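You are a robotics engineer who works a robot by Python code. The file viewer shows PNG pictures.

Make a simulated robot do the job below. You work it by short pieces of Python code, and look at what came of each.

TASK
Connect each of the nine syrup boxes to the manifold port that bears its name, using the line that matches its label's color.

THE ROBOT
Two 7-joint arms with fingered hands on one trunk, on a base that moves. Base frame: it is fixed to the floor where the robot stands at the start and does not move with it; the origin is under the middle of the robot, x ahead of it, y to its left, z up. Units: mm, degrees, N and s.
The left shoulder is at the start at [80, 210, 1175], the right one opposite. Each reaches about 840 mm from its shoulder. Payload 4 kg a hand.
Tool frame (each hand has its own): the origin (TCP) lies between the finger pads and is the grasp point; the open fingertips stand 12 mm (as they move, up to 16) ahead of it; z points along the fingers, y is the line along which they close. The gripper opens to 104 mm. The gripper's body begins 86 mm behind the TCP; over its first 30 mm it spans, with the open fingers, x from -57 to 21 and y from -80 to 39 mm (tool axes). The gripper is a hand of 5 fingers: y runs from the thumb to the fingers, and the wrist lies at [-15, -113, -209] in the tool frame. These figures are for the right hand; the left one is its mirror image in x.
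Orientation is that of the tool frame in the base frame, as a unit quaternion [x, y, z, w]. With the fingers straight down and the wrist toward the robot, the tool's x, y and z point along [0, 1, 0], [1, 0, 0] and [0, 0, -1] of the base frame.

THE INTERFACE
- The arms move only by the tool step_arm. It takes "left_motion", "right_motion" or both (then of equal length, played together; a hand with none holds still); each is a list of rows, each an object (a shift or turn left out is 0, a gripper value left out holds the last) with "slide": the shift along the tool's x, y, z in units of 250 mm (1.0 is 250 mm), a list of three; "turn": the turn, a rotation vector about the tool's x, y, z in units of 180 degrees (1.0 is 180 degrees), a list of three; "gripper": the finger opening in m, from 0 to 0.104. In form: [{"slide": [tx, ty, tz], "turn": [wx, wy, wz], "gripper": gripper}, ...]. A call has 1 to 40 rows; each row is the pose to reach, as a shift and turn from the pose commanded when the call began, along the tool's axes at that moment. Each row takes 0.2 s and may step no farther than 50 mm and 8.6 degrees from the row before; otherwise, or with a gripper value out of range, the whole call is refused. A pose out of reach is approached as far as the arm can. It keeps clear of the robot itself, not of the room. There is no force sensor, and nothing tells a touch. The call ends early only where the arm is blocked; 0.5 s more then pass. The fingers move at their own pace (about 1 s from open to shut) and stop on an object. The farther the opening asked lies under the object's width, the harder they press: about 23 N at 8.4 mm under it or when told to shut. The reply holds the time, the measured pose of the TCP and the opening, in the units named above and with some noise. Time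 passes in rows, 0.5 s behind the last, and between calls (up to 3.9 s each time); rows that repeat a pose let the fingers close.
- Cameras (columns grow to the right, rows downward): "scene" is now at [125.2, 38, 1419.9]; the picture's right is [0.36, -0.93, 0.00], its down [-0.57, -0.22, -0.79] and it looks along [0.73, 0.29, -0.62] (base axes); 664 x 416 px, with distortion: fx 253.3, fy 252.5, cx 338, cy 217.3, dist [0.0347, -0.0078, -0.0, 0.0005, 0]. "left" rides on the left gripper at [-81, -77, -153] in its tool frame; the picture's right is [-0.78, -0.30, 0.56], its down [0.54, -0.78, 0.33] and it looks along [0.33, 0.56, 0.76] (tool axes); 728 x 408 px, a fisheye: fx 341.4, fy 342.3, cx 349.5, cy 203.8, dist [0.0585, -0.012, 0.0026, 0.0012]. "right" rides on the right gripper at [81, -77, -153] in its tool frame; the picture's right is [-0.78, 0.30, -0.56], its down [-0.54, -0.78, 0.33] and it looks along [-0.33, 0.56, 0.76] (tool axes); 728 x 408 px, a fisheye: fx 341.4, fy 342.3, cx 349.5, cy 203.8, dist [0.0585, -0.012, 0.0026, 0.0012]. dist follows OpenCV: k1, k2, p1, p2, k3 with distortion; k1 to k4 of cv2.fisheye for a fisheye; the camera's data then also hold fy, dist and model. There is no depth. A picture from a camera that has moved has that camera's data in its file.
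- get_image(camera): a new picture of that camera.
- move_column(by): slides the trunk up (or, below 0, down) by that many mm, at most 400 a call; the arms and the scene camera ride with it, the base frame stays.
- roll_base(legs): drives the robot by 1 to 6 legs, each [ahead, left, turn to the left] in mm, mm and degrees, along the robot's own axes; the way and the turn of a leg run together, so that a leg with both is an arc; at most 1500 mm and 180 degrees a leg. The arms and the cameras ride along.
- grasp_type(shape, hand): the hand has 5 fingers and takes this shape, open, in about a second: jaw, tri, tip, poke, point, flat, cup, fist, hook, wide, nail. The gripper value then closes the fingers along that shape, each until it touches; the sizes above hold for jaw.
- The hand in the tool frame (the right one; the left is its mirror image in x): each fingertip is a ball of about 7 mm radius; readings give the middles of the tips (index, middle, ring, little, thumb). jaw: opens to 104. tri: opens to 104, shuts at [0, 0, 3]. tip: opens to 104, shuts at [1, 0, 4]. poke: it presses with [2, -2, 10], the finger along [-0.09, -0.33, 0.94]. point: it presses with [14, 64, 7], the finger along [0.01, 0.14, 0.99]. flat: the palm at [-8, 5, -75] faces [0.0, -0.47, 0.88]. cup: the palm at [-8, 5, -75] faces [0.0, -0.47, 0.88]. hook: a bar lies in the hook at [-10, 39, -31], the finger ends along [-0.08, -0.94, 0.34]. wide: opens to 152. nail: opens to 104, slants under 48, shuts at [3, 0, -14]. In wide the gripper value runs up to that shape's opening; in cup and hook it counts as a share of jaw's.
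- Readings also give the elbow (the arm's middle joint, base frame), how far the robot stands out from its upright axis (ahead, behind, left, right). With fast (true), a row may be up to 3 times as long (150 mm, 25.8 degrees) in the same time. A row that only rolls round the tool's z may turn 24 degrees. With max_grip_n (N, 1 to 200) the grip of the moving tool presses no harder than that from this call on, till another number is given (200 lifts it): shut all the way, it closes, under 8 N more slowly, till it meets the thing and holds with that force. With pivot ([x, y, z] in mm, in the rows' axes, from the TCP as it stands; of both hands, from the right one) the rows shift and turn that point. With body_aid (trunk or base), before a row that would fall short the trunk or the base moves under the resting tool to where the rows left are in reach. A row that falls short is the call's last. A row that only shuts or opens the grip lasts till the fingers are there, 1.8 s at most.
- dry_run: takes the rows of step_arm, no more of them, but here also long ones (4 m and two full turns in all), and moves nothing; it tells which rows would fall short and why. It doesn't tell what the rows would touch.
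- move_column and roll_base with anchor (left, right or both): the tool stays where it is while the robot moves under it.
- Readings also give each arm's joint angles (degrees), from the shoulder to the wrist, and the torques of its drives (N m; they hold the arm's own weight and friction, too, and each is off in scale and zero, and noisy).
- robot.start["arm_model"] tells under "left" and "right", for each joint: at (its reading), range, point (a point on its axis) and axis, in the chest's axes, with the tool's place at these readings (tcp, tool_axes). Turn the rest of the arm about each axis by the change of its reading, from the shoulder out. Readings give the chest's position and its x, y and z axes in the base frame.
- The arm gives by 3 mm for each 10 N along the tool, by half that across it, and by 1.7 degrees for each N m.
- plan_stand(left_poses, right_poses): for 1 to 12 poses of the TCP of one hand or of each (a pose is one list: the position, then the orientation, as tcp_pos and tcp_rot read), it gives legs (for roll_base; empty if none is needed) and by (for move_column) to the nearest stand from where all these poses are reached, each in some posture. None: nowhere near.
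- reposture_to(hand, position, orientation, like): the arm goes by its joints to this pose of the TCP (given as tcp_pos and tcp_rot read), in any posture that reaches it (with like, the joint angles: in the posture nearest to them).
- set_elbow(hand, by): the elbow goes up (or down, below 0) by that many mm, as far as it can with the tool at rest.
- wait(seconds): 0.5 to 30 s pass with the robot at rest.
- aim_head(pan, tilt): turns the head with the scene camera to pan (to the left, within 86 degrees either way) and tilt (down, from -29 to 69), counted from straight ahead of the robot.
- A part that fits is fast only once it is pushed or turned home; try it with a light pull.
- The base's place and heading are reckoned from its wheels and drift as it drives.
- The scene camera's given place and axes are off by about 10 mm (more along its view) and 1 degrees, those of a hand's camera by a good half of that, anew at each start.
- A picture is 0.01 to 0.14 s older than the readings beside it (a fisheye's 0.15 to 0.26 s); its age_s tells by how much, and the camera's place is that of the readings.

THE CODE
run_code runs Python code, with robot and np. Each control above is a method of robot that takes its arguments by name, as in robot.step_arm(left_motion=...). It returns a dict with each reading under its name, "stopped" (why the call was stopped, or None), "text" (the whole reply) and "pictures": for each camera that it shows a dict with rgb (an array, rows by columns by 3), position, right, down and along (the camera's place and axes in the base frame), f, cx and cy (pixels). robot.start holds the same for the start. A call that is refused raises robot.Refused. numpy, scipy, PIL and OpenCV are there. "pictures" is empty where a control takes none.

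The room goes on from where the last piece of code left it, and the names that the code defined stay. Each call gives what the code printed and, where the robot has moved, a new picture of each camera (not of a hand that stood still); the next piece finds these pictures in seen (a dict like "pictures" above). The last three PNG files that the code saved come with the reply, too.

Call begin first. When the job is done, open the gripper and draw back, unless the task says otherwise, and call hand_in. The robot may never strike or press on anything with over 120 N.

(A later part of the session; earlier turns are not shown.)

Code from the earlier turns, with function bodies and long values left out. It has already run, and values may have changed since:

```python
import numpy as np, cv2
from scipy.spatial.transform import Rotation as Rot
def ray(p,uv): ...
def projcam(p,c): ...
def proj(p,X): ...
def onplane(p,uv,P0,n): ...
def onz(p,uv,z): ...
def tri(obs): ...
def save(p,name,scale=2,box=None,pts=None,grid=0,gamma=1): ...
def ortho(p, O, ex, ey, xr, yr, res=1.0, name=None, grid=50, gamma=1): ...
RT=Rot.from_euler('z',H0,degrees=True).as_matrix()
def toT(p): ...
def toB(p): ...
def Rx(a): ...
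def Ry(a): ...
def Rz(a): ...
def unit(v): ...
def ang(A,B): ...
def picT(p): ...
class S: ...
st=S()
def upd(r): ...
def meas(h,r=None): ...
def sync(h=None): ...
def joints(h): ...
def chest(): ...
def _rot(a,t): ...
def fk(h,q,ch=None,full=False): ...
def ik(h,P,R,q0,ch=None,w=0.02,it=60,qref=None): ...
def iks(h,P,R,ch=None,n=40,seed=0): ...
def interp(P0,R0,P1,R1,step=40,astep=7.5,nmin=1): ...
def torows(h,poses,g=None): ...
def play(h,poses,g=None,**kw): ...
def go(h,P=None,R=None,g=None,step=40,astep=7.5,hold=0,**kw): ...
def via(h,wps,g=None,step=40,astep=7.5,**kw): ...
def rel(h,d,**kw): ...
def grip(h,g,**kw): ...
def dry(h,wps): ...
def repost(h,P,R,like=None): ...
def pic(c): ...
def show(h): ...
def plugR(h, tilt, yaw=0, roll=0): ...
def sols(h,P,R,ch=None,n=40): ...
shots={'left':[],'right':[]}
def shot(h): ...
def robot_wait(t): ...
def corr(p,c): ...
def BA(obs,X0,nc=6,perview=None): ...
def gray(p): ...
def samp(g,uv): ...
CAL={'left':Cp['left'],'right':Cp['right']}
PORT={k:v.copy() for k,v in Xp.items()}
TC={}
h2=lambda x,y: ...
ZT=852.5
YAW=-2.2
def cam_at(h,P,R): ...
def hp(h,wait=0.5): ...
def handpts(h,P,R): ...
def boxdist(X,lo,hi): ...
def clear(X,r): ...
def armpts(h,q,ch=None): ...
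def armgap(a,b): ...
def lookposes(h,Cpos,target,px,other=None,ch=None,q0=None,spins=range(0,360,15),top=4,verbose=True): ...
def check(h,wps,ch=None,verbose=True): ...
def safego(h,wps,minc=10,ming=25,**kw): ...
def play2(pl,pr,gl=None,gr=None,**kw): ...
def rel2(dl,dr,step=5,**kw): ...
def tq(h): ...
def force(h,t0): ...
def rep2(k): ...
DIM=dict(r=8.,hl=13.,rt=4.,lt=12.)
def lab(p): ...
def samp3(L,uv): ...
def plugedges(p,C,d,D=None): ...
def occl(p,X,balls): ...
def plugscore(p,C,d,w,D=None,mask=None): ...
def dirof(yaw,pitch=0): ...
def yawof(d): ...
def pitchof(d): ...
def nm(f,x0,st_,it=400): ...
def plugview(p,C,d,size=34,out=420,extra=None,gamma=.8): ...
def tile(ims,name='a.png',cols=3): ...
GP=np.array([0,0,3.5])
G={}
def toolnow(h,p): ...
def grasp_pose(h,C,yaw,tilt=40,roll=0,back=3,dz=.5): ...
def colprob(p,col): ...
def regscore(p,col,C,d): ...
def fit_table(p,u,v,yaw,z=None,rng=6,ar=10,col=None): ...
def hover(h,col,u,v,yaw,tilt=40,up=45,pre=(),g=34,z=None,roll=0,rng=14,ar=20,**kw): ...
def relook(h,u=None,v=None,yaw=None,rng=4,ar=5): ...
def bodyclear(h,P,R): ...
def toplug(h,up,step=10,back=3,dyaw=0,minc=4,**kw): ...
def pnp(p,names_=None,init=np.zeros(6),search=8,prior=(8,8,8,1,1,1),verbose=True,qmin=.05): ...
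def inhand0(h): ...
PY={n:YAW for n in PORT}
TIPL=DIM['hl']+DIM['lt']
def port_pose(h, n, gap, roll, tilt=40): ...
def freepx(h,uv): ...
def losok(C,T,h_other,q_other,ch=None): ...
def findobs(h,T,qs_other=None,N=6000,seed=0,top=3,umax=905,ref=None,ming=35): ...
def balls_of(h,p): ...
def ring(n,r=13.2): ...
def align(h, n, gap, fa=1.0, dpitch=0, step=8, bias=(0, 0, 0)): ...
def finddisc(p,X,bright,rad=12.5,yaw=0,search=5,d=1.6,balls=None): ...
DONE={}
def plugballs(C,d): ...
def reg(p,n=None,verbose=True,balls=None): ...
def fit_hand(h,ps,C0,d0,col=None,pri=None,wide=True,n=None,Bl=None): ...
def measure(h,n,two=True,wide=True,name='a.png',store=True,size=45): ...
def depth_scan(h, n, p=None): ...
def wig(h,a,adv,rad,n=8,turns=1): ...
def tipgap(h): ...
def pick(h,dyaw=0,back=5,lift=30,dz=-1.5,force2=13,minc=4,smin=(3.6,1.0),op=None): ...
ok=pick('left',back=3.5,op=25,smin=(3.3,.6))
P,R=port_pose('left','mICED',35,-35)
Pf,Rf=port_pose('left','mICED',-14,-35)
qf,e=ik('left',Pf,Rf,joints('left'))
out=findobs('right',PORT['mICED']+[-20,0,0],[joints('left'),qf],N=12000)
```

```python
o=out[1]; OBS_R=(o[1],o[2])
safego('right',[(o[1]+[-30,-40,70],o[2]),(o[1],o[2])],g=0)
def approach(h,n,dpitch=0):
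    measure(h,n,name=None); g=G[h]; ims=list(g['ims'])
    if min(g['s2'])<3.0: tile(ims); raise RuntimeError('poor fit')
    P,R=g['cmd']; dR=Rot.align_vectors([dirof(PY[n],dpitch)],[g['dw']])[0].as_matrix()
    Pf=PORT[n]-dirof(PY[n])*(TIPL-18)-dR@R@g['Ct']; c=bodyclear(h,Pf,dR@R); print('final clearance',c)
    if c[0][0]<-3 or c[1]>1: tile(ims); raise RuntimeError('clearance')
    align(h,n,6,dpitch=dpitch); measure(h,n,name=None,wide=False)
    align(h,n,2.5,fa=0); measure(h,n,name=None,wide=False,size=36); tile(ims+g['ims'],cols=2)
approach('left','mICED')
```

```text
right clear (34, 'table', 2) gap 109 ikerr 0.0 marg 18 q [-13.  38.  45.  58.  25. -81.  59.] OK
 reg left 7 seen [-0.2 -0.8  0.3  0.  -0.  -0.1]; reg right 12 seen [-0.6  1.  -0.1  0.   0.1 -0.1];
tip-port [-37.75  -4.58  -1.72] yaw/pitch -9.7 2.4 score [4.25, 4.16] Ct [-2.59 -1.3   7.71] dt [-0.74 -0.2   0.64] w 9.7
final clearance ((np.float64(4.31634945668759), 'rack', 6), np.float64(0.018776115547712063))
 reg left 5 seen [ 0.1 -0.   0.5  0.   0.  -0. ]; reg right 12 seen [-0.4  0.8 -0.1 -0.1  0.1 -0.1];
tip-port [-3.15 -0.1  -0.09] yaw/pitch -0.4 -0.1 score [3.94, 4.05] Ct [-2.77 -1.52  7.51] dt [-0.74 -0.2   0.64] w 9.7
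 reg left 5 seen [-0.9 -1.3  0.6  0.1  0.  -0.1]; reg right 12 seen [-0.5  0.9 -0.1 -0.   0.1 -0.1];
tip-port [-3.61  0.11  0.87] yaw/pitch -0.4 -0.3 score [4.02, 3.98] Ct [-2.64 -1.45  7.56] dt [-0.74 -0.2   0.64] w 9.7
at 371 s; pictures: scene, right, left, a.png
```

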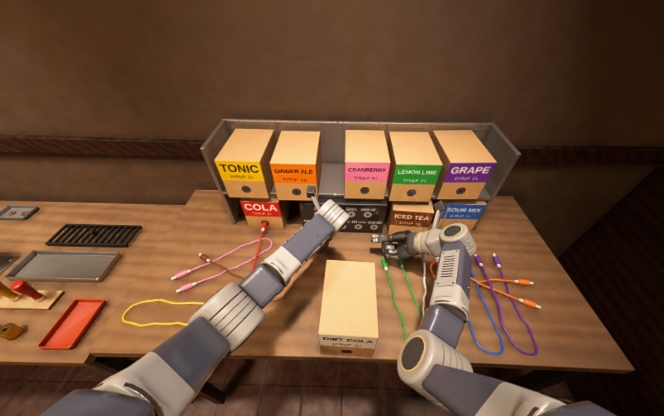

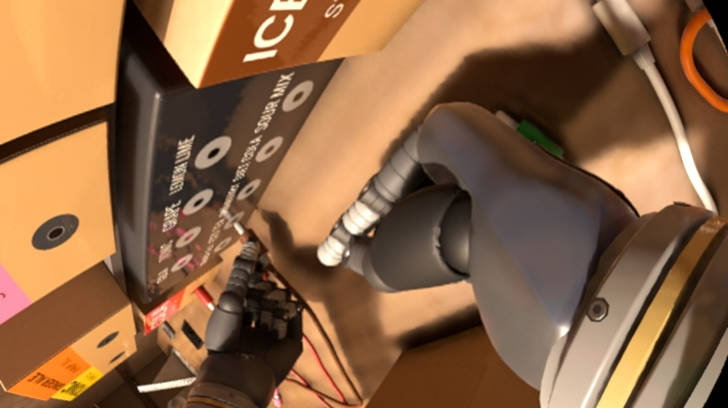

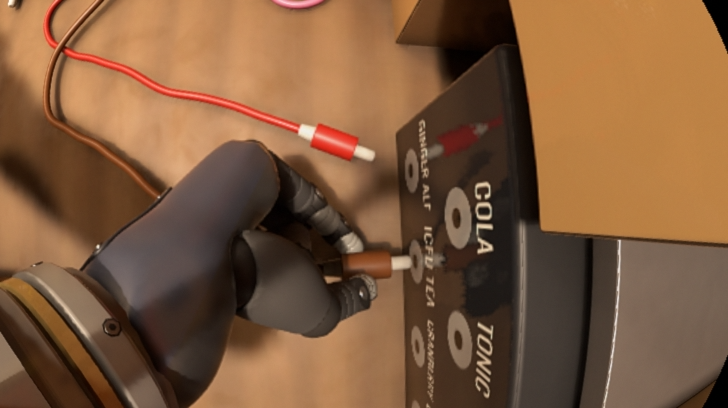

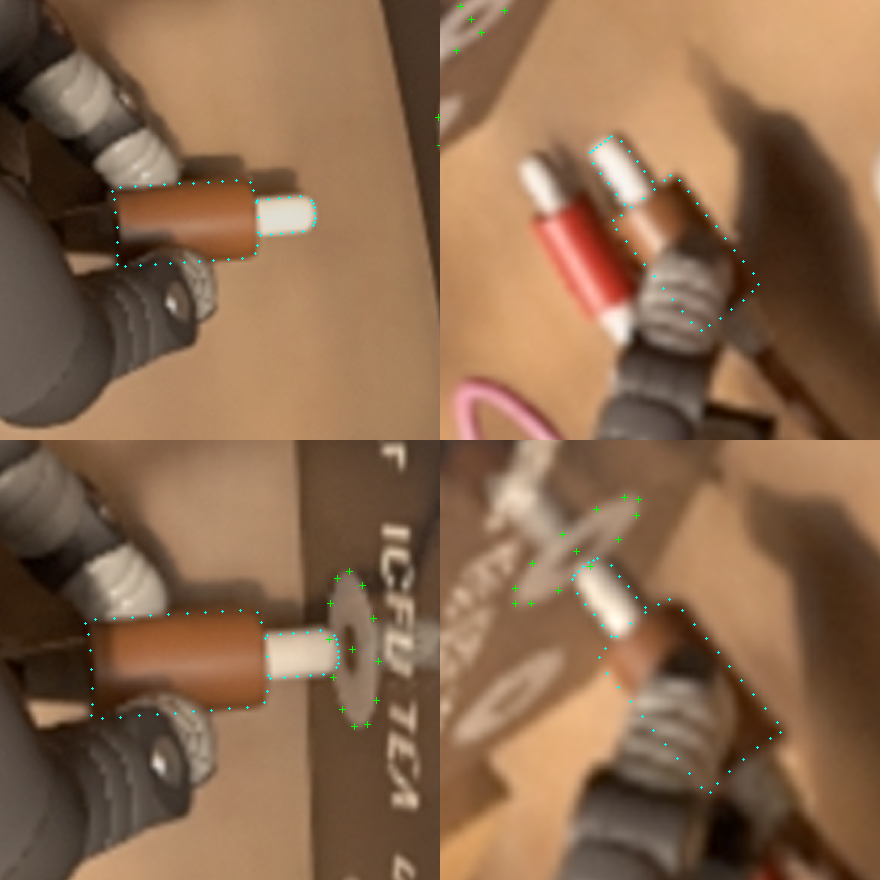

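```python
lib15=r'''
def wig(h,a,adv,rad,n=8,turns=1,shift=(0,0,0),**kw):
    P,R=st.cmd[h]; ev=np.cross([0,0,1],a); ez=np.array([0,0,1.]); N=n*turns; sh=np.array(shift,float)
    ps=[(P+sh+a*adv*(k+1)/N+rad*(np.cos(2*np.pi*k/n)*ev+np.sin(2*np.pi*k/n)*ez),R) for k in range(N)]+[(P+sh+a*adv,R)]
    r=upd(robot.step_arm(**{h+'_motion':torows(h,ps)},**kw)); st.cmd[h]=ps[-1]
    if r.get('stopped'): sync(h); raise RuntimeError('stopped')
def look_depth(h,n):
    g=G[h]; p=hp(h); P,R=p['T']; B=list(balls_of(h,p))+plugballs(PORT[n]-dirof(PY[n])*17,dirof(PY[n]))
    p=reg(p,n,verbose=False,balls=B); a=dirof(PY[n]); Bl=balls_of(h,p); best=[]
    for dep in np.arange(-3,15.6,.5):
        C=PORT[n]+a*(dep-TIPL); X,uv,nn,K=plugedges(p,C,a); m=occl(p,X,Bl)&(K==2); L=lab(p)
        if not m.any(): continue
        sg=np.sign(np.sum((uv-proj(p,C))*nn,1))[:,None]; ref=np.median(samp3(L,proj(p,np.array([C+a*t for t in (2,5,8)]))),0)
        dist=lambda U:np.linalg.norm((samp3(L,U)-ref)*[.5,1,1],axis=1)
        best.append((np.mean((np.minimum(dist(uv+1.2*nn*sg),35)-np.minimum(dist(uv-1.2*nn*sg),35))[m]),dep))
    s_,dep=max(best); g['pd']=p; g['dep']=dep
    return dep,float(round(s_,1))
def depview(h,n):
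    g=G[h]; a=dirof(PY[n]); return plugview(g['pd'],PORT[n]+a*(g['dep']-TIPL),a,size=36,out=440,extra=ring(n))
def push(h,n,fmax=15,grip_n=17):
    g=G[h]; a=dirof(PY[n]); ev=np.cross([0,0,1],a); e=g['e']
    rel(h,a*(-e[0]-1.5)-ev*e[1]*.7-np.array([0,0,e[2]*.7]),max_grip_n=grip_n); robot_wait(.5); g['t0']=tq(h)
    wig(h,a,5,.7,n=6); F=force(h,g['t0']); d=look_depth(h,n); print('enter',F,d)
    return push_on(h,n,fmax)
def push_on(h,n,fmax=15,kmax=9):
    g=G[h]; a=dirof(PY[n]); F=force(h,g['t0']); ok=False
    for k in range(kmax):
        if g['dep']<2 and F@a>4.5: print('missed the hole'); break
        lat=F-a*(F@a); adv=3 if F@a<9 else (1.5 if F@a<fmax-1.5 else 0)
        wig(h,a,adv,1.6,shift=-np.clip(lat*.35,-1,1)+[0,0,.1*adv]); F=force(h,g['t0']); d=look_depth(h,n); print(k,F,d,round(tipgap(h),1))
        if d[0]>=12.5: ok=True; break
        if F@a>fmax+2 or tipgap(h)<19: break
    tile([depview(h,n)]); return ok
def finish(h,n,op=28,pull=3.5,back=14):
    g=G[h]; a=dirof(PY[n]); F=force(h,g['t0'])
    if F@a<8: wig(h,a,min(3,(9-F@a)/1.5),1.); F=force(h,g['t0']); print('seat',F)
    for k in range(9):
        rel(h,-a*(3.5 if F@a>2 else 2)); F=force(h,g['t0'])
        if F@a<-pull: break
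    d=look_depth(h,n); print('pull',F,'depth',d)
    rel(h,a*2.5); grip(h,op); grip(h,op); rel(h,-a*back+[0,0,6],step=6)
    d2=look_depth(h,n); print('free depth',d2); tile([depview(h,n)])
    if d2[0]>=12: DONE[n]=g['col']
    return d2[0]>=12
'''
exec(lib15)
print(push('left','mICED'))
```

```text
enter [ 0.71  0.01 -0.33] (np.float64(2.5), 6.5)
0 [ 2.04 -1.36  1.34] (np.float64(4.5), 5.3) 24.4
1 [ 3.12 -0.46 -0.44] (np.float64(15.5), 3.7) 24.5
True
at 384 s; pictures: scene, left, a.png
```

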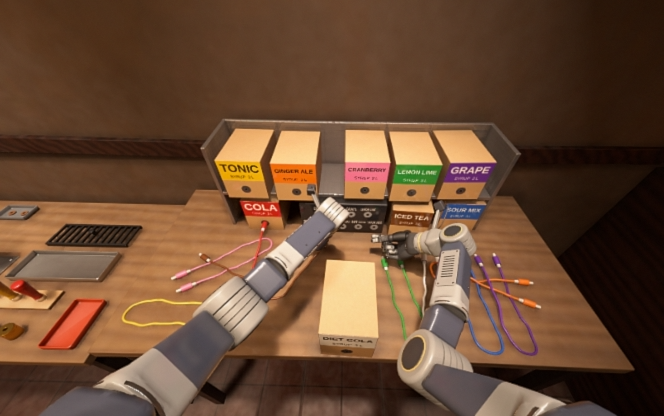

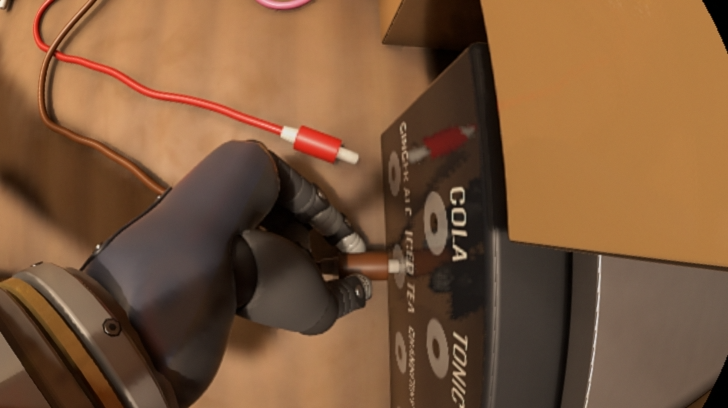

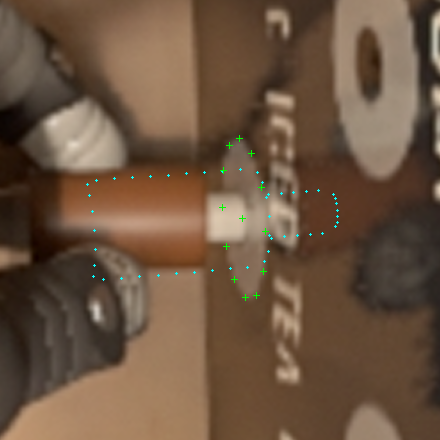

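```python
lib16=r'''
def edge_depth(p,n):
    a=dirof(PY[n]); C=PORT[n]-a*10; v=unit(C-p['position']); nn=unit(np.cross(a,v)); e=np.cross(a,nn); e=e if e@v<0 else -e; L=lab(p)
    ts=np.arange(-19,4.01,.25); prof=np.mean([samp3(L,proj(p,PORT[n]+ts[:,None]*a+8*(np.cos(b)*e+np.sin(b)*nn))) for b in (-.25,0,.25)],0)
    gr=np.r_[np.zeros(4),np.linalg.norm(prof[8:]-prof[:-8],axis=1),np.zeros(4)]; th=max(7,.42*gr.max())
    for i in range(5,len(ts)-5):
        if gr[i]>=th and gr[i]>=gr[i-1] and gr[i]>=gr[i+1]: return float(ts[i]+DIM['lt']),float(round(gr[i],1))
    return float(ts[gr.argmax()]+DIM['lt']),float(round(gr.max(),1))
def look_depth(h,n):
    g=G[h]; p=hp(h); a=dirof(PY[n]); B=list(balls_of(h,p))+plugballs(PORT[n]-a*17,a)
    p=reg(p,n,verbose=False,balls=B); dep,s_=edge_depth(p,n); P,R=p['T']
    g['pd']=p; g['dep']=dep; g['kin']=float(round((P+R@(g['Ct']+g['dt']*TIPL)-PORT[n])@a,1))
    return round(dep,1),s_,g['kin']
def push_on(h,n,fmax=15,kmax=9):
    g=G[h]; a=dirof(PY[n]); F=force(h,g['t0']); ok=False
    for k in range(kmax):
        if g['dep']<2 and F@a>4.5: print('missed the hole'); break
        lat=F-a*(F@a); adv=3 if F@a<9 else (1.5 if F@a<fmax-1.5 else 0)
        wig(h,a,adv,1.6,shift=-np.clip(lat*.35,-1,1)+[0,0,.1*adv]); F=force(h,g['t0']); d=look_depth(h,n); print(k,F,d,round(tipgap(h),1))
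        if d[0]>=12.2 and d[2]>11: ok=True; break
        if F@a>fmax+2 or tipgap(h)<19: break
    tile([depview(h,n)]); return ok
'''
exec(lib16)
print(look_depth('left','mICED'))
print(push_on('left','mICED'))
```

```text
(5.8, 32.2, 7.7)
0 [ 6.67 -1.32  1.44] (6.8, 31.4, 9.3) 24.2
1 [10.57 -0.49 -0.65] (7.3, 29.6, 10.5) 24.6
2 [11.53 -0.61  0.95] (9.3, 28.7, 12.1) 23.1
3 [ 9.99  1.03 -1.09] (10.8, 20.8, 13.9) 23.8
4 [ 9.19 -0.42  0.93] (-2.2, 8.2, 15.5) 23.8
missed the hole
False
at 404 s; pictures: scene, left, a.png
```

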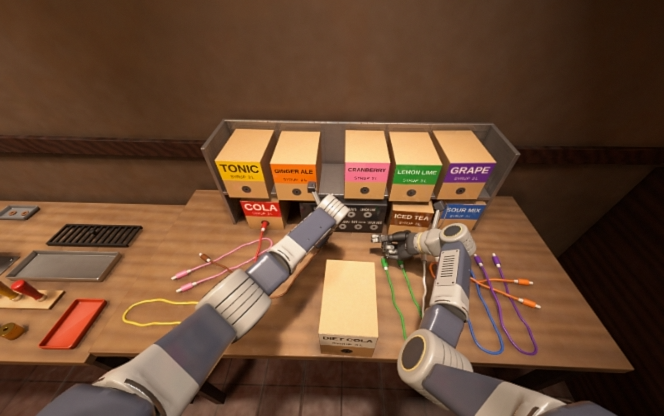

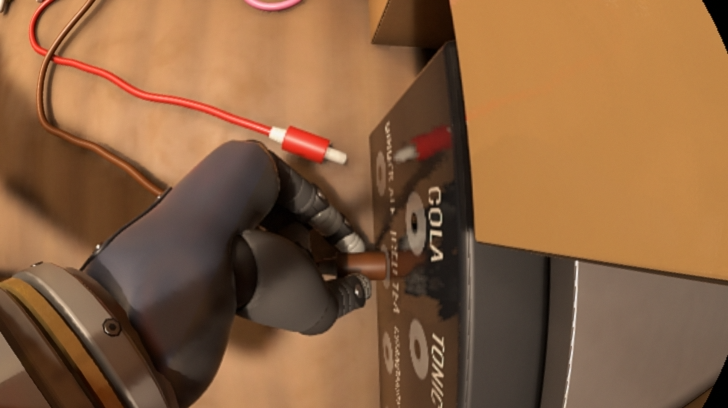

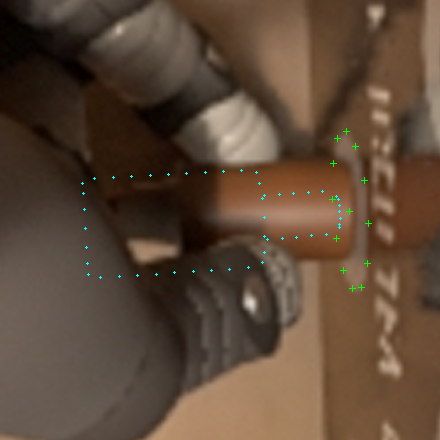

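```python
lib17=r'''
def edge_depth(p,n,lo=-5):
    a=dirof(PY[n]); C=PORT[n]-a*10; v=unit(C-p['position']); nn=unit(np.cross(a,v)); e=np.cross(a,nn); e=e if e@v<0 else -e; L=lab(p)
    ts=np.arange(lo-DIM['lt']-1.25,4.01,.25); prof=np.mean([samp3(L,proj(p,PORT[n]+ts[:,None]*a+8*(np.cos(b)*e+np.sin(b)*nn))) for b in (-.25,0,.25)],0)
    gr=np.r_[np.zeros(4),np.linalg.norm(prof[8:]-prof[:-8],axis=1),np.zeros(4)]; th=max(9,.5*gr.max())
    for i in range(5,len(ts)-5):
        if gr[i]>=th and gr[i]>=gr[i-1] and gr[i]>=gr[i+1]: return float(ts[i]+DIM['lt']),float(round(gr[i],1))
    return float(ts[gr.argmax()]+DIM['lt']),float(round(gr.max(),1))
def look_depth(h,n,lo=None):
    g=G[h]; p=hp(h); a=dirof(PY[n]); B=list(balls_of(h,p))+plugballs(PORT[n]-a*17,a)
    p=reg(p,n,verbose=False,balls=B); P,R=p['T']; g['kin']=float(round((P+R@(g['Ct']+g['dt']*TIPL)-PORT[n])@a,1))
    dep,s_=edge_depth(p,n,lo if lo is not None else min(3,g['kin']-7))
    g['pd']=p; g['dep']=dep
    return round(dep,1),s_,g['kin']
def finish(h,n,op=28,pull=3.5,back=14):
    g=G[h]; a=dirof(PY[n]); F=force(h,g['t0'])
    if F@a<10: wig(h,a,min(3,(11-F@a)/1.5),1.); F=force(h,g['t0']); print('seat',F)
    for k in range(9):
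        rel(h,-a*(3.5 if F@a>2 else 2)); F=force(h,g['t0'])
        if F@a<-pull: break
    d=look_depth(h,n,2); print('pull',F,'depth',d)
    rel(h,a*2.5); grip(h,op); grip(h,op); rel(h,-a*back+[0,0,6],step=6)
    d2=look_depth(h,n,2); print('free depth',d2); tile([depview(h,n)])
    if d2[0]>=12: DONE[n]=g['col']
    return d2[0]>=12
'''
exec(lib17)
print(finish('left','mICED'))
```

```text
seat [ 9.82 -0.42  1.45]
pull [-3.68  0.36  3.34] depth (14.0, 11.4, 14.1)
free depth (13.0, 13.2, 0.6)
True
at 416 s; pictures: scene, left, a.png
```

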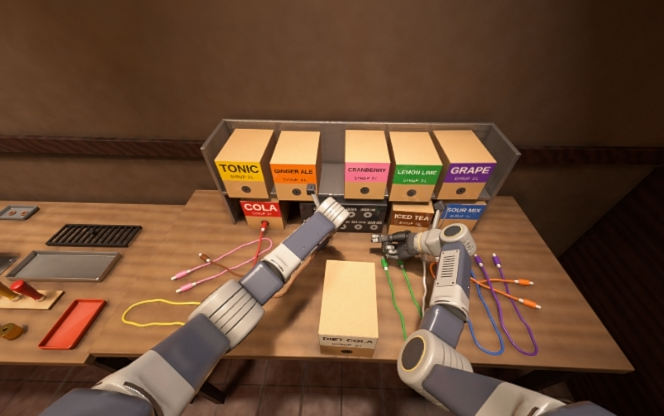

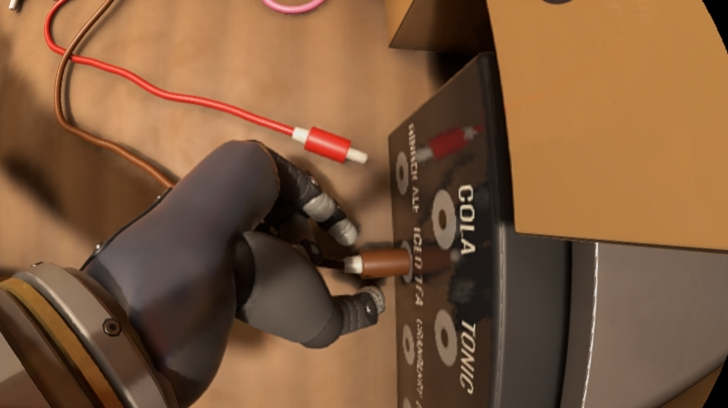

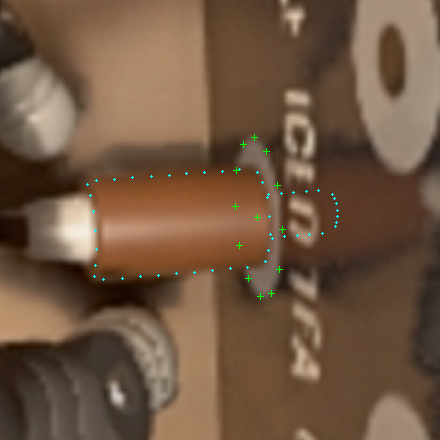

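```python
def retreat(h,d=45,up=50):
    P,R=st.cmd[h]; z=R[:,2]; rad=-(z-dirof(YAW)*(z@dirof(YAW))); rad=unit(rad)
    return safego(h,[(P+rad*d*.8-dirof(YAW)*15,R),(P+rad*d*.8-dirof(YAW)*40+[0,0,up],R)],minc=-2,step=15)
retreat('left')
safego('left',[([800,330,1020],plugR('left',40,-25,-20)),([690,450,1010],plugR('left',40,-25,-10))])
pl_=hp('left'); ortho(pl_,[0,0,ZT+5],[0,1,0],[1,0,0],(720,60),(1020,560),0.6,'b.png',50,gamma=.8)
```

```text
left clear (13, 'rack', 1) gap 113 ikerr 0.0 marg 14 q [ -1.  51. -42.  64.   8. -92. 156.] OK
left clear (58, 'rack', 1) gap 148 ikerr 0.0 marg 20 q [ 84.   3. -51. 122.  12. -80.  53.] OK
at 424 s; pictures: scene, left, b.png
```

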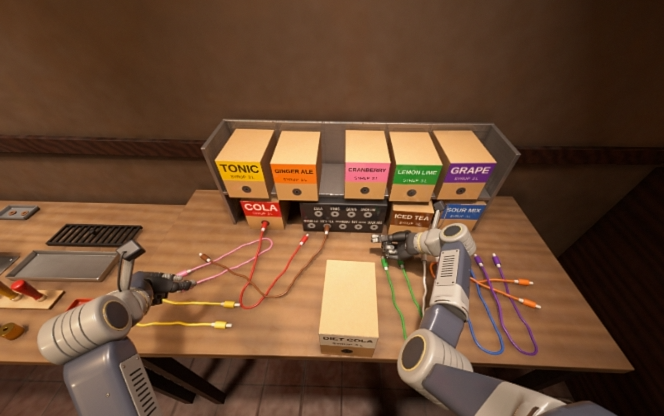

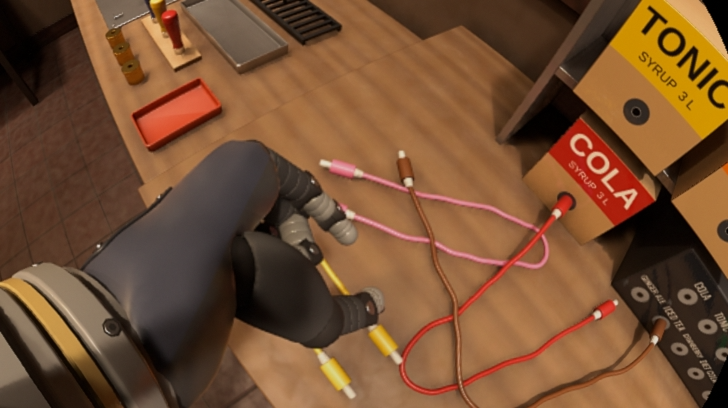

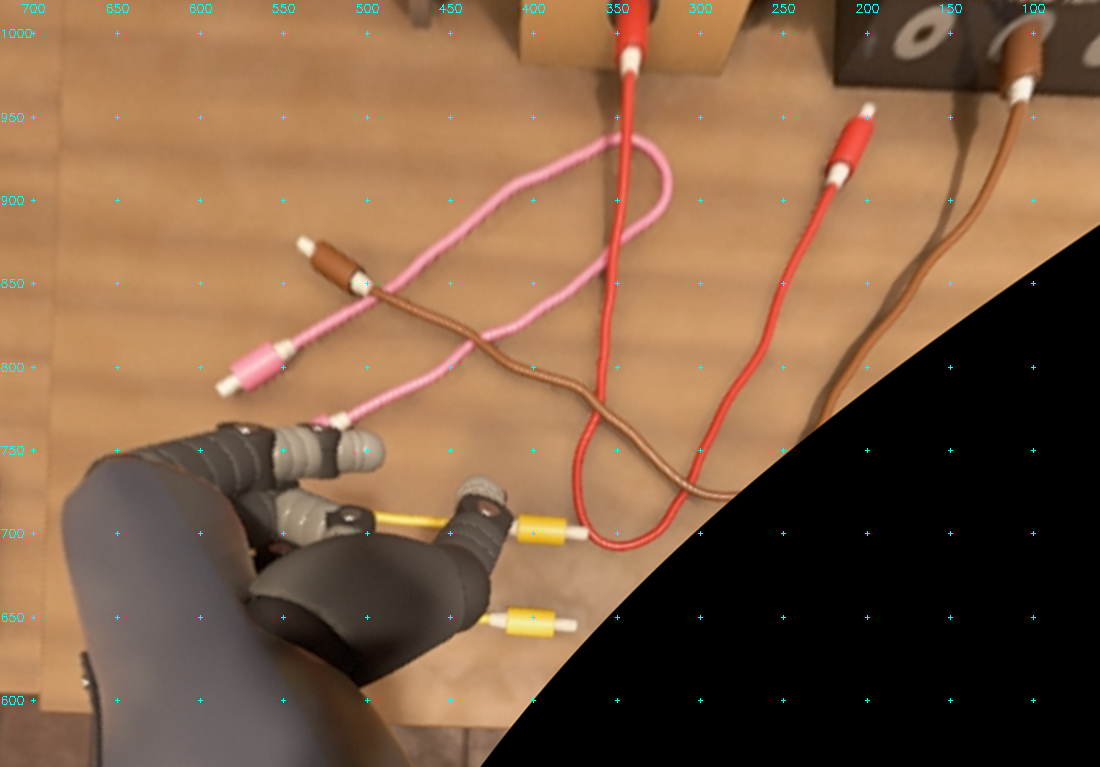

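```python
lib18=r'''
OT=np.zeros(3)
def toT(p): return RT.T@np.array(p,float)+OT
def toB(p): return RT@(np.array(p,float)-OT)
def picT(p):
    q=dict(p); q['position']=toT(p['position'])
    for k in ('right','down','along'): q[k]=RT.T@np.array(p[k],float)
    return q
def scenepic(): return corr(pic('scene'),CAL['scene'])
def grasp_pose(h,C,yaw,tilt=40,roll=0,back=3,dz=.5,rev=None):
    rev=G.get(h,{}).get('rev',False) if rev is None else rev
    R=plugR(h,tilt,yaw+(180 if rev else 0),roll); return C-dirof(yaw)*back+[0,0,dz]-R@GP,R
def hover(h,col,u,v,yaw,tilt=40,up=45,pre=(),g=32,z=None,roll=0,rng=14,ar=20,rev=False,**kw):
    P,R=grasp_pose(h,np.array([u,v,ZT+8 if z is None else z]),yaw,tilt,roll,rev=rev)
    d=unit(R@(GP-TC[h]['position']))
    if not safego(h,list(pre)+[(P+d*up/d[2],R)],g=g,**kw): raise RuntimeError('not moved')
    G[h]=dict(tilt=tilt,z=z,roll=roll,col=col,rev=rev)
    return relook(h,u,v,yaw,rng=rng,ar=ar)
def place_pose(h,u,v,yaw,z=None):
    g=G[h]; R=st.cmd[h][1]; d=R@g['dt']; Rn=Rz(yaw-yawof(d))@R
    return np.array([u,v,ZT+9 if z is None else z])-Rn@g['Ct'],Rn
def setdown(h,P,op=28,up=50):
    t0=tq(h); go(h,P+[0,0,4],step=6)
    for k in range(4):
        if force(h,t0)[2]<-1.5: break
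        rel(h,[0,0,-1.5])
    grip(h,op,max_grip_n=7); grip(h,op); rel(h,[0,0,up],step=12)
def yawpath(h,P1,R1,dyaw,n=None):
    # waypoints that turn by dyaw about the vertical (any size) while going to P1
    P0,R0=st.cmd[h]; n=n or max(1,int(np.ceil(abs(dyaw)/45)))
    return [(P0+(np.array(P1)-P0)*k/n,Rz(dyaw*k/n)@R0) for k in range(1,n)]+[(np.array(P1,float),R1)]
'''
exec(lib18)
for tl in (0,10,20):
  for yw,u,v in ((53,862,520),(0,800,430),(20,800,430),(0,760,430)):
    P,R=grasp_pose('left',np.array([u,v,ZT+8.]),yw,tl,rev=True); q,e=ik('left',P,R,np.array([70,55,-80,60,90,-60,-45.])); print(tl,yw,u,v,q.round(),round(e,1),clear(*armpts('left',q)))
```

```text
0 53 862 520 [ 46.  63. -70.  25.  98. -58. -74.] 0.2 (np.float64(0.05100481142392255), 'table', 0)
0 0 800 430 [  39.   64.  -75.   24.  102.  -84. -112.] 0.0 (np.float64(0.0024707067456120058), 'table', 0)
0 20 800 430 [ 51.  59. -77.  42.  98. -72. -89.] 0.0 (np.float64(0.00024727839627303183), 'table', 0)
0 0 760 430 [  51.   60.  -79.   42.   99.  -83. -106.] 0.2 (np.float64(0.1573279100136915), 'table', 0)
10 53 862 520 [ 26.  72. -62.   3. 110. -72. -92.] 24.0 (np.float64(-15.5559028967117), 'rack', 4)
10 0 800 430 [  23.   69.  -75.    3.  105.  -94. -119.] 129.3 (np.float64(13.81992250778319), 'table', 1)
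10 20 800 430 [ 39.  64. -74.  22. 104. -81. -93.] 0.0 (np.float64(0.01977256750228662), 'table', 0)
10 0 760 430 [  40.   64.  -78.   24.  102.  -91. -106.] 0.0 (np.float64(0.007327545468683638), 'table', 0)
20 53 862 520 [ 25.  73. -63.   3. 111. -83. -93.] 256.7 (np.float64(7.3868628329454395), 'rack', 4)
20 0 800 430 [   4.   72.  -76.    3.  104. -107. -132.] 245.2 (np.float64(-5.064177677762245), 'rack', 12)
20 20 800 430 [  17.   70.  -71.    3.  109.  -95. -108.] 91.7 (np.float64(17.213599567337496), 'rack', 12)
20 0 760 430 [  20.   68.  -78.    3.  105. -101. -117.] 116.1 (np.float64(16.816854063118967), 'table', 1)
at 424 s; pictures: none, as the robot has not moved
```

```python
for tl in (-20,):
  for yw,u,v in ((53,862,520),(0,800,430),(0,830,440),(125,800,562),(120,757,530)):
    P,R=grasp_pose('left',np.array([u,v,ZT+8.]),yw,tl,rev=True); q,e=ik('left',P,R,np.array([70,55,-80,60,90,-60,-45.])); print(tl,yw,u,v,q.round(),round(e,1),clear(*armpts('left',q)))
im=hover('left','brown',861,519,53,tilt=-20,rev=True,pre=[([760,480,990],plugR('left',10,-70,0)),([830,510,960],plugR('left',-20,-127,0))]); tile([im]); show('left')
```

```text
-20 53 862 520 [ 60.  56. -81.  54.  77. -38. -59.] 0.0 (np.float64(0.03326675968969539), 'table', 0)
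-20 0 800 430 [  59.   55.  -77.   52.   97.  -69. -116.] 0.0 (np.float64(0.033596279623111514), 'table', 0)
-20 0 830 440 [  51.   58.  -73.   40.  100.  -71. -121.] 0.0 (np.float64(0.041585289184354224), 'table', 0)
-20 125 800 562 [ 55.  53. -84.  63.  13. -68.  51.] 0.0 (np.float64(0.040545462219711226), 'table', 0)
-20 120 757 530 [ 66.  46. -88.  79.   6. -72.  47.] 0.0 (np.float64(0.03388058859627563), 'table', 0)
left clear (45, 'table', 0) gap 303 ikerr 0.0 marg 27 q [ 70.  43. -66.  76.  54. -56. -54.] OK
plug [857.94 515.37 860.5 ] 55.2 score [3.79 0.84] tool-cmd [ 2.1   1.79 -1.08] [ 0.77  2.59 -2.79]
left P [807.25 497.51 906.5 ] cmdErr [ 0.77  2.59 -2.79] aErr [0.03 0.33 0.28] w 31.8 q [ 70.3  43.3 -67.8  76.7  53.4 -55.7 -52.6] elb [ 382.22  501.8  1069.9 ]
at 431 s; pictures: scene, left, a.png
```

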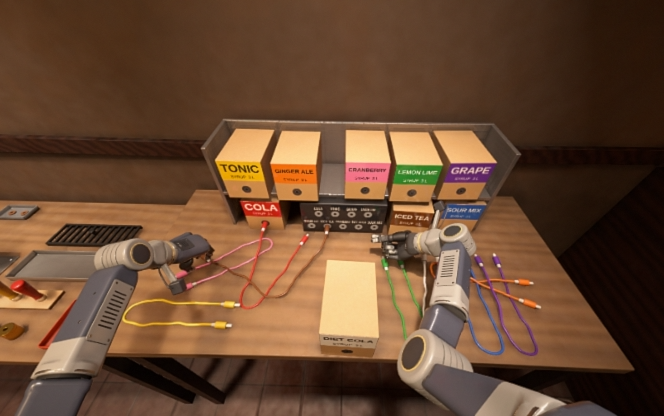

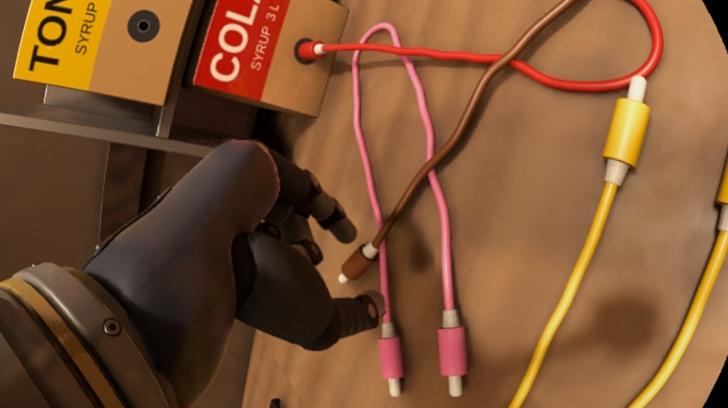

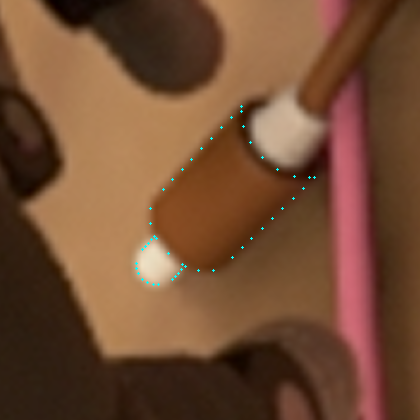

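```python
ok=pick('left',back=0,op=28,smin=(3.2,.55),force2=10); print(ok)
if ok:
    P,R=place_pose('left',848,440,0)
    if safego('left',yawpath('left',P+[0,0,25],R,-55),step=15,astep=6,minc=5):
        setdown('left',P)
```

```text
plug [858.48 516.66 860.5 ] 56.6 score [3.31 0.59] tool-cmd [-0.18  2.88  0.64] [-1.53  2.33 -0.96]
plug [859.06 517.22 860.5 ] 55.2 score [3.37 0.56] tool-cmd [-0.99  0.18  2.45] [-1.69 -0.24  0.75]
F [ 0.38  0.65 -2.98] tips above axis 0.8 Ct [ 3.   -0.63  5.46]
tip gaps 27.4 25.1 25.1
in hand [ 7.49 -3.81  4.81] [ 0.89 -0.12  0.45] pitch -6.9 [3.75]
True
left clear (24, 'table', 0) gap 363 ikerr 0.0 marg 31 q [  44.   60.  -60.   33.   92.  -80. -126.] OK
at 457 s; pictures: scene, left, a.png
```

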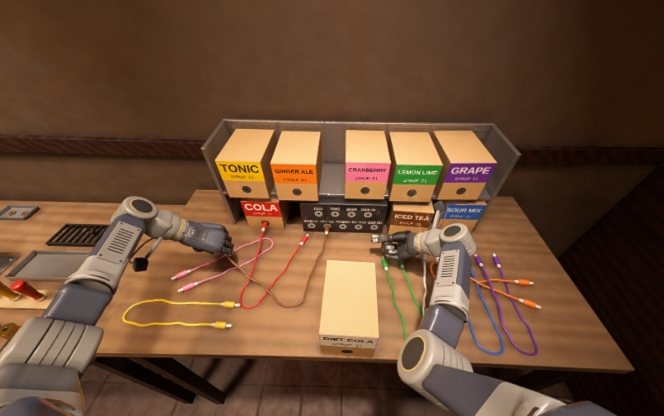

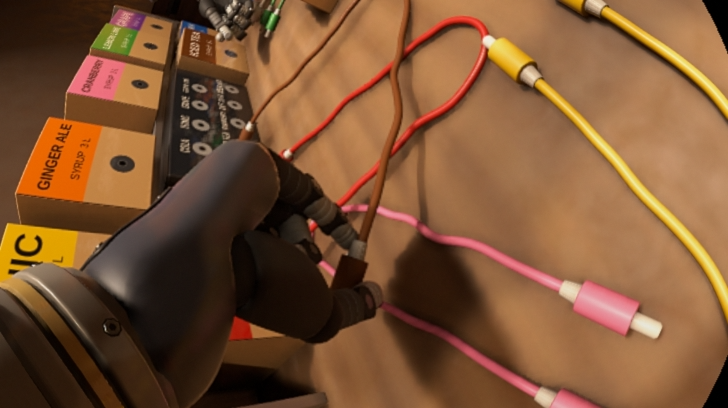

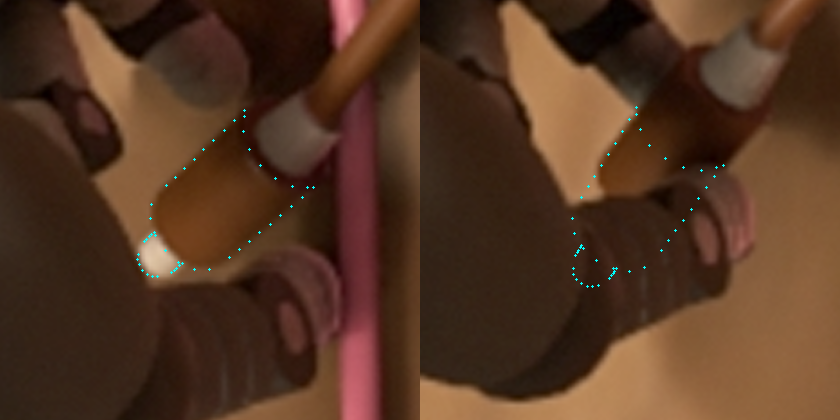

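```python
print(st.r['left_gripper_width'],st.r['left_fingertips']); show('left')
p=hp('left',1.0); print(st.r['left_gripper_width'],st.r['left_fingertips'])
save(p,'a.png',5,(280,170,420,350),gamma=.6)
```

```text
23.2 [[-0.9, 17.5, 4.2], [7.6, -3.8, -48.6], [25.3, -5.9, -56.7], [36.0, -7.9, -63.1], [0.1, -19.0, 2.9]]
left P [837.85 438.25 913.1 ] cmdErr [-1.06  0.97  0.14] aErr [-0.09 -0.    0.18] w 23.2 q [  46.6   60.1  -59.7   39.4   90.5  -82.1 -121.7] elb [ 495.59  503.21 1139.6 ]
23.2 [[-0.9, 17.5, 4.2], [7.6, -3.8, -48.6], [25.3, -5.9, -56.7], [36.0, -7.9, -63.1], [0.1, -19.0, 2.9]]
at 460 s; pictures: scene, a.png
```

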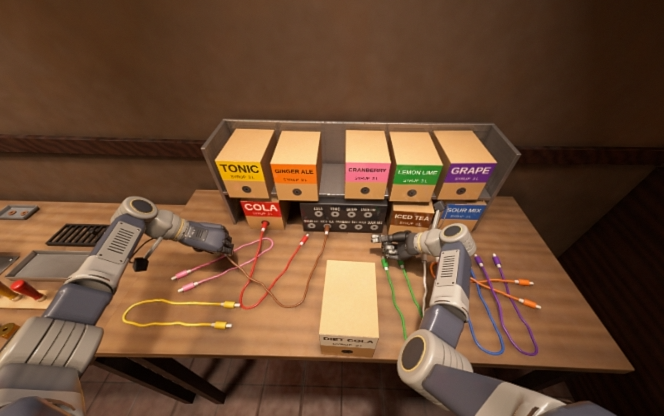

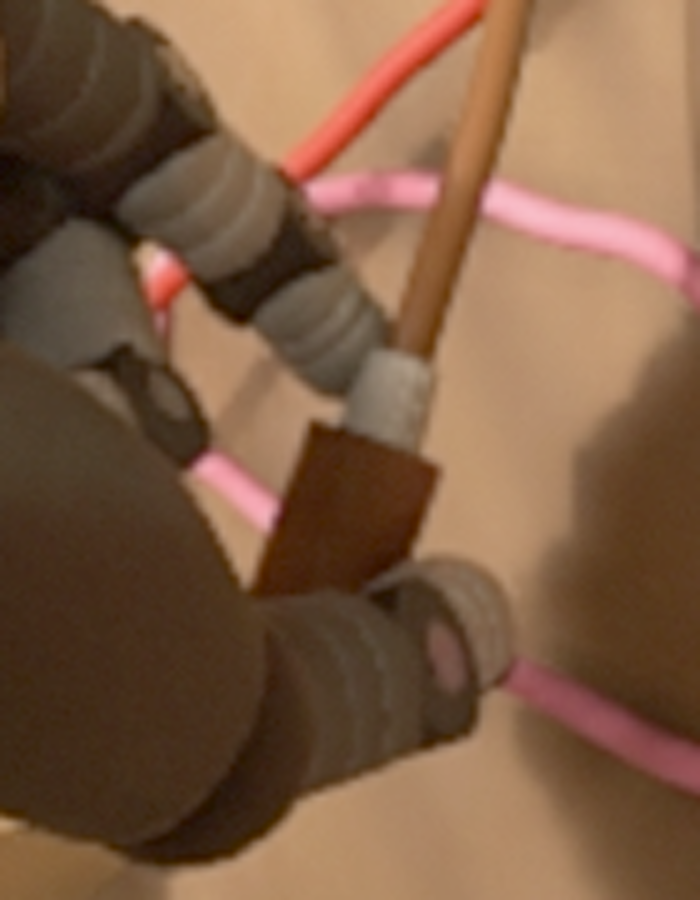

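```python
rel('left',[0,0,-46],step=8); grip('left',50,max_grip_n=15); grip('left',50); rel('left',[0,0,50],step=10)
safego('left',[([770,440,990],plugR('left',0,-130,0)),([720,430,1010],plugR('left',30,-60,0)),([700,430,1010],plugR('left',40,-25,-10))],g=32)
pl_=hp('left'); ortho(pl_,[0,0,ZT+5],[0,1,0],[1,0,0],(720,60),(1020,560),0.6,'b.png',50,gamma=.8)
```

```text
left clear (60, 'table', 0) gap 293 ikerr 0.0 marg 14 q [ 92.   4. -65. 123.   8. -79.  59.] OK
at 474 s; pictures: scene, left, b.png
```

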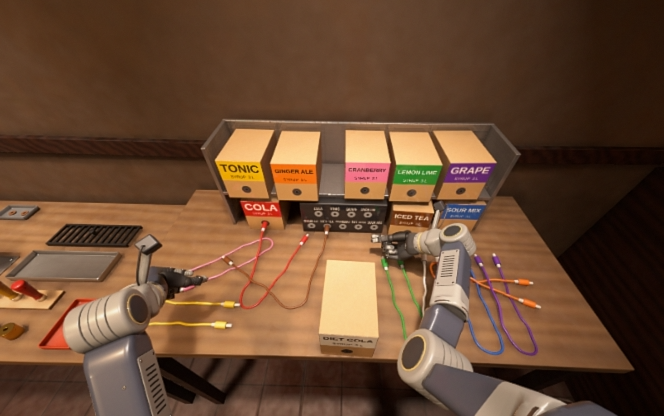

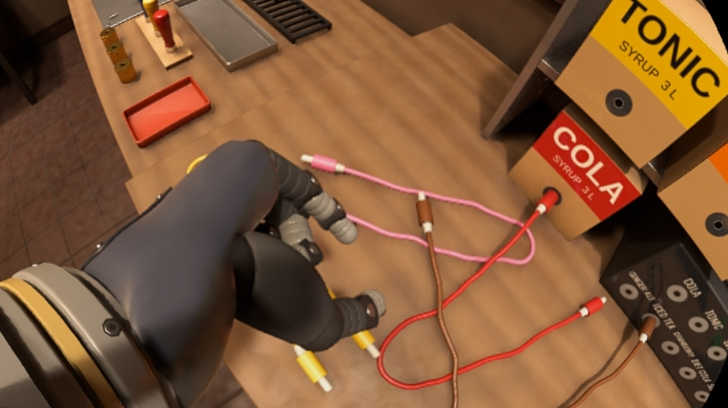

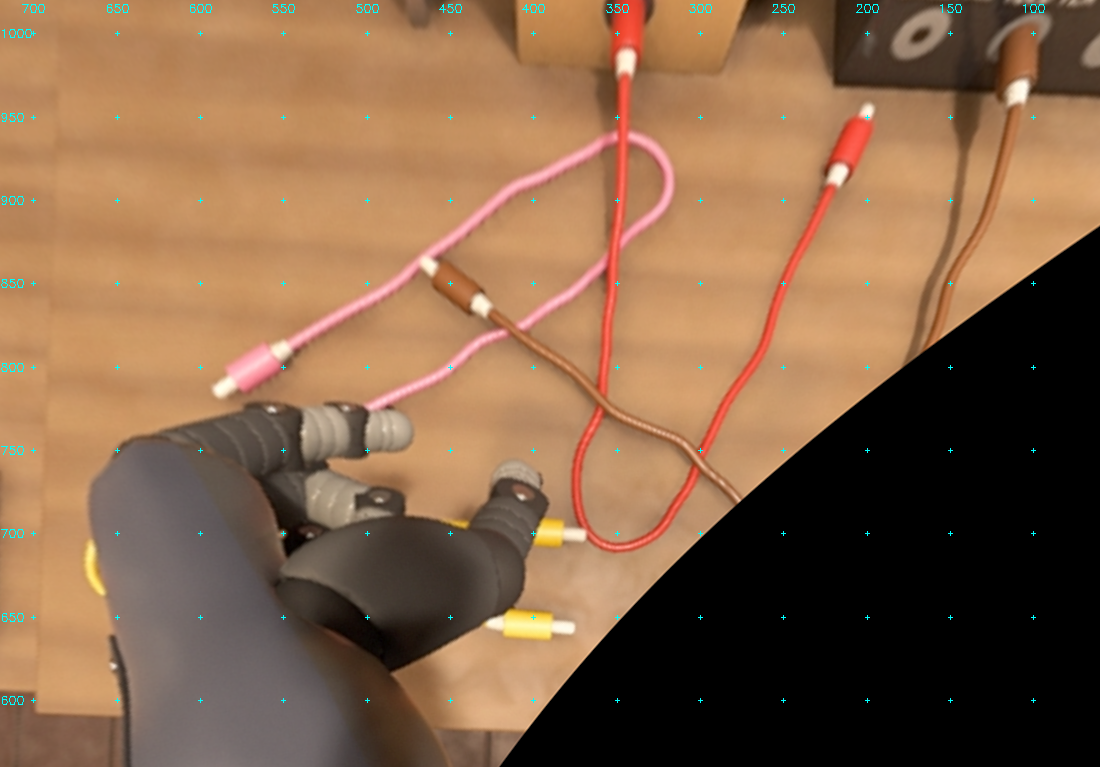

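```python
G['left']['rev']=False
for yw in (30,38,48):
    P,R=grasp_pose('left',np.array([846,445,ZT+8.]),yw,38); print(yw); check('left',[([800,440,960],plugR('left',38,10,0)),(P+[0,0,40],R),(P,R)])
```

```text
30
left clear (0, 'table', 5) gap 233 ikerr 0.1 marg 15 q [ 20.  39. -52.  52. -19. -92. 157.] OK
38
left clear (0, 'table', 5) gap 220 ikerr 0.1 marg 9 q [ 14.  44. -48.  43. -17. -95. 163.] OK
48
left clear (0, 'table', 5) gap 210 ikerr 0.1 marg 2 q [  6.  50. -42.  28. -13. -96. 170.] OK
at 476 s; pictures: scene
```

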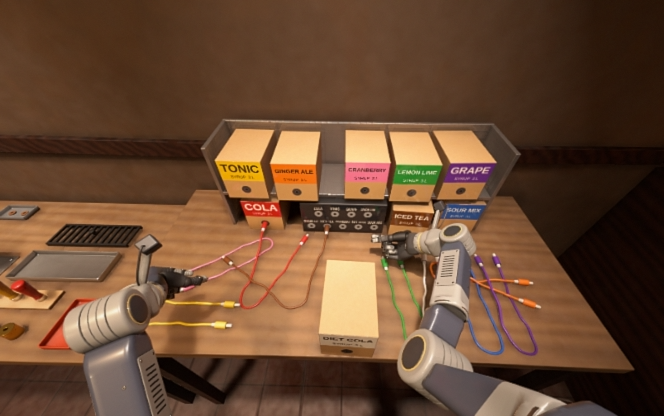

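```python
im=hover('left','brown',845,445,38,tilt=38,pre=[([800,440,960],plugR('left',38,10,0))],ar=20)
g=G['left']; print(g['yaw'])
ok=pick('left',dyaw=38-g['yaw'],back=4,op=30,smin=(3.2,.55)); print(ok)
```

```text
left clear (45, 'table', 5) gap 212 ikerr 0.1 marg 12 q [  13.   46.  -47.   49.  -16. -102.  160.] OK
plug [846.53 441.59 860.5 ] 50.5 score [3.67 1.07] tool-cmd [-1.14  0.4  -0.81] [-0.17  0.44 -2.26]
50.469351921137246
plug [847.74 441.84 860.5 ] 50.5 score [3.78 1.08] tool-cmd [-0.35 -0.26  0.88] [-1.12 -0.24  0.13]
plug [846.09 442.06 860.5 ] 49.5 score [3.66 1.07] tool-cmd [-1.36  0.24  1.23] [-0.78 -0.76  0.93]
F [ 0.72  0.24 -1.79] tips above axis -0.7 Ct [-3.02  0.16  5.03]
tip gaps 32.1 27.4 26.0
in hand [-3.5  -2.18  5.45] [-0.79  0.18  0.59] pitch 1.3 [4.11]
True
at 493 s; pictures: scene, left, a.png
```

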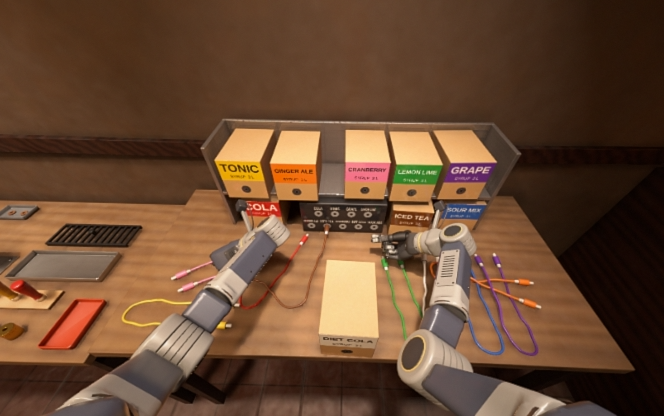

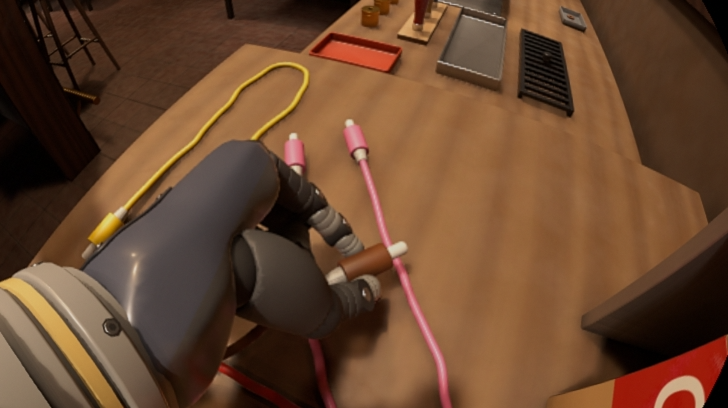

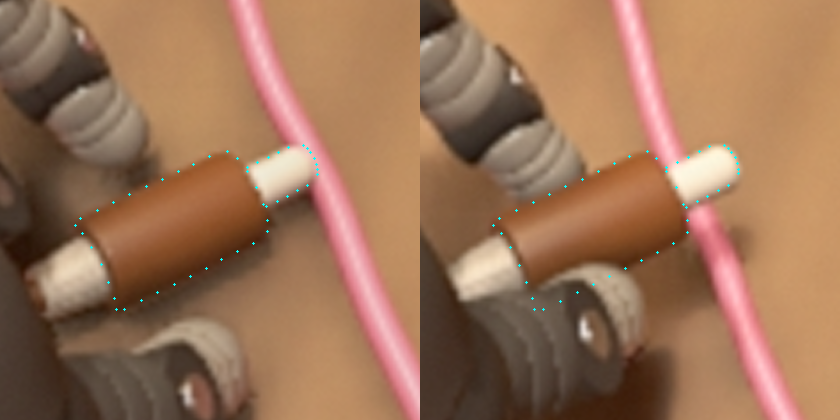

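```python
pv=picT(ims_start[2]) if 'ims_start' in globals() else None
p=shots['right'][0]; pc=corr(p,CAL['right']); print('bar foot',onz(pc,[(548,112),(548,60),(640,120)],0))
safego('right',[(st.cmd['right'][0]+[-40,-60,70],None),([760,-260,1040],plugR('right',50,25,20))])
safego('left',[([835,400,940],plugR('left',38,10,-10)),([840,300,1000],plugR('left',40,-10,-25)),([860,140,1010],plugR('left',40,-20,-30))],step=15,astep=5); show('left'); print(tipgap('left'))
ps=scenepic(); save(ps,'a.png',4,(200,190,440,370))
```

```text
bar foot [[  235.62 -1092.83     0.  ]
 [  228.13 -1398.95     0.  ]
 [ -246.92 -1178.02     0.  ]]
right clear (42, 'iced', 2) gap 228 ikerr 0.0 marg 16 q [ -4.  21.  43. 110.  10. -86.  50.] OK
left clear (36, 'table', 0) gap 307 ikerr 0.0 marg 17 q [ 12.  44. -49.  84.  11. -87. 132.] OK
left P [ 860.1  138.5 1008.7] cmdErr [ 0.1 -1.5 -1.3] aErr [-0.11  0.06  0.03] w 9.8 q [ 11.8  43.7 -49.5  84.7  10.8 -87.6 132. ] elb [ 522.66  361.05 1067.1 ]
26.746775506591444
at 505 s; pictures: scene, right, left, a.png
```

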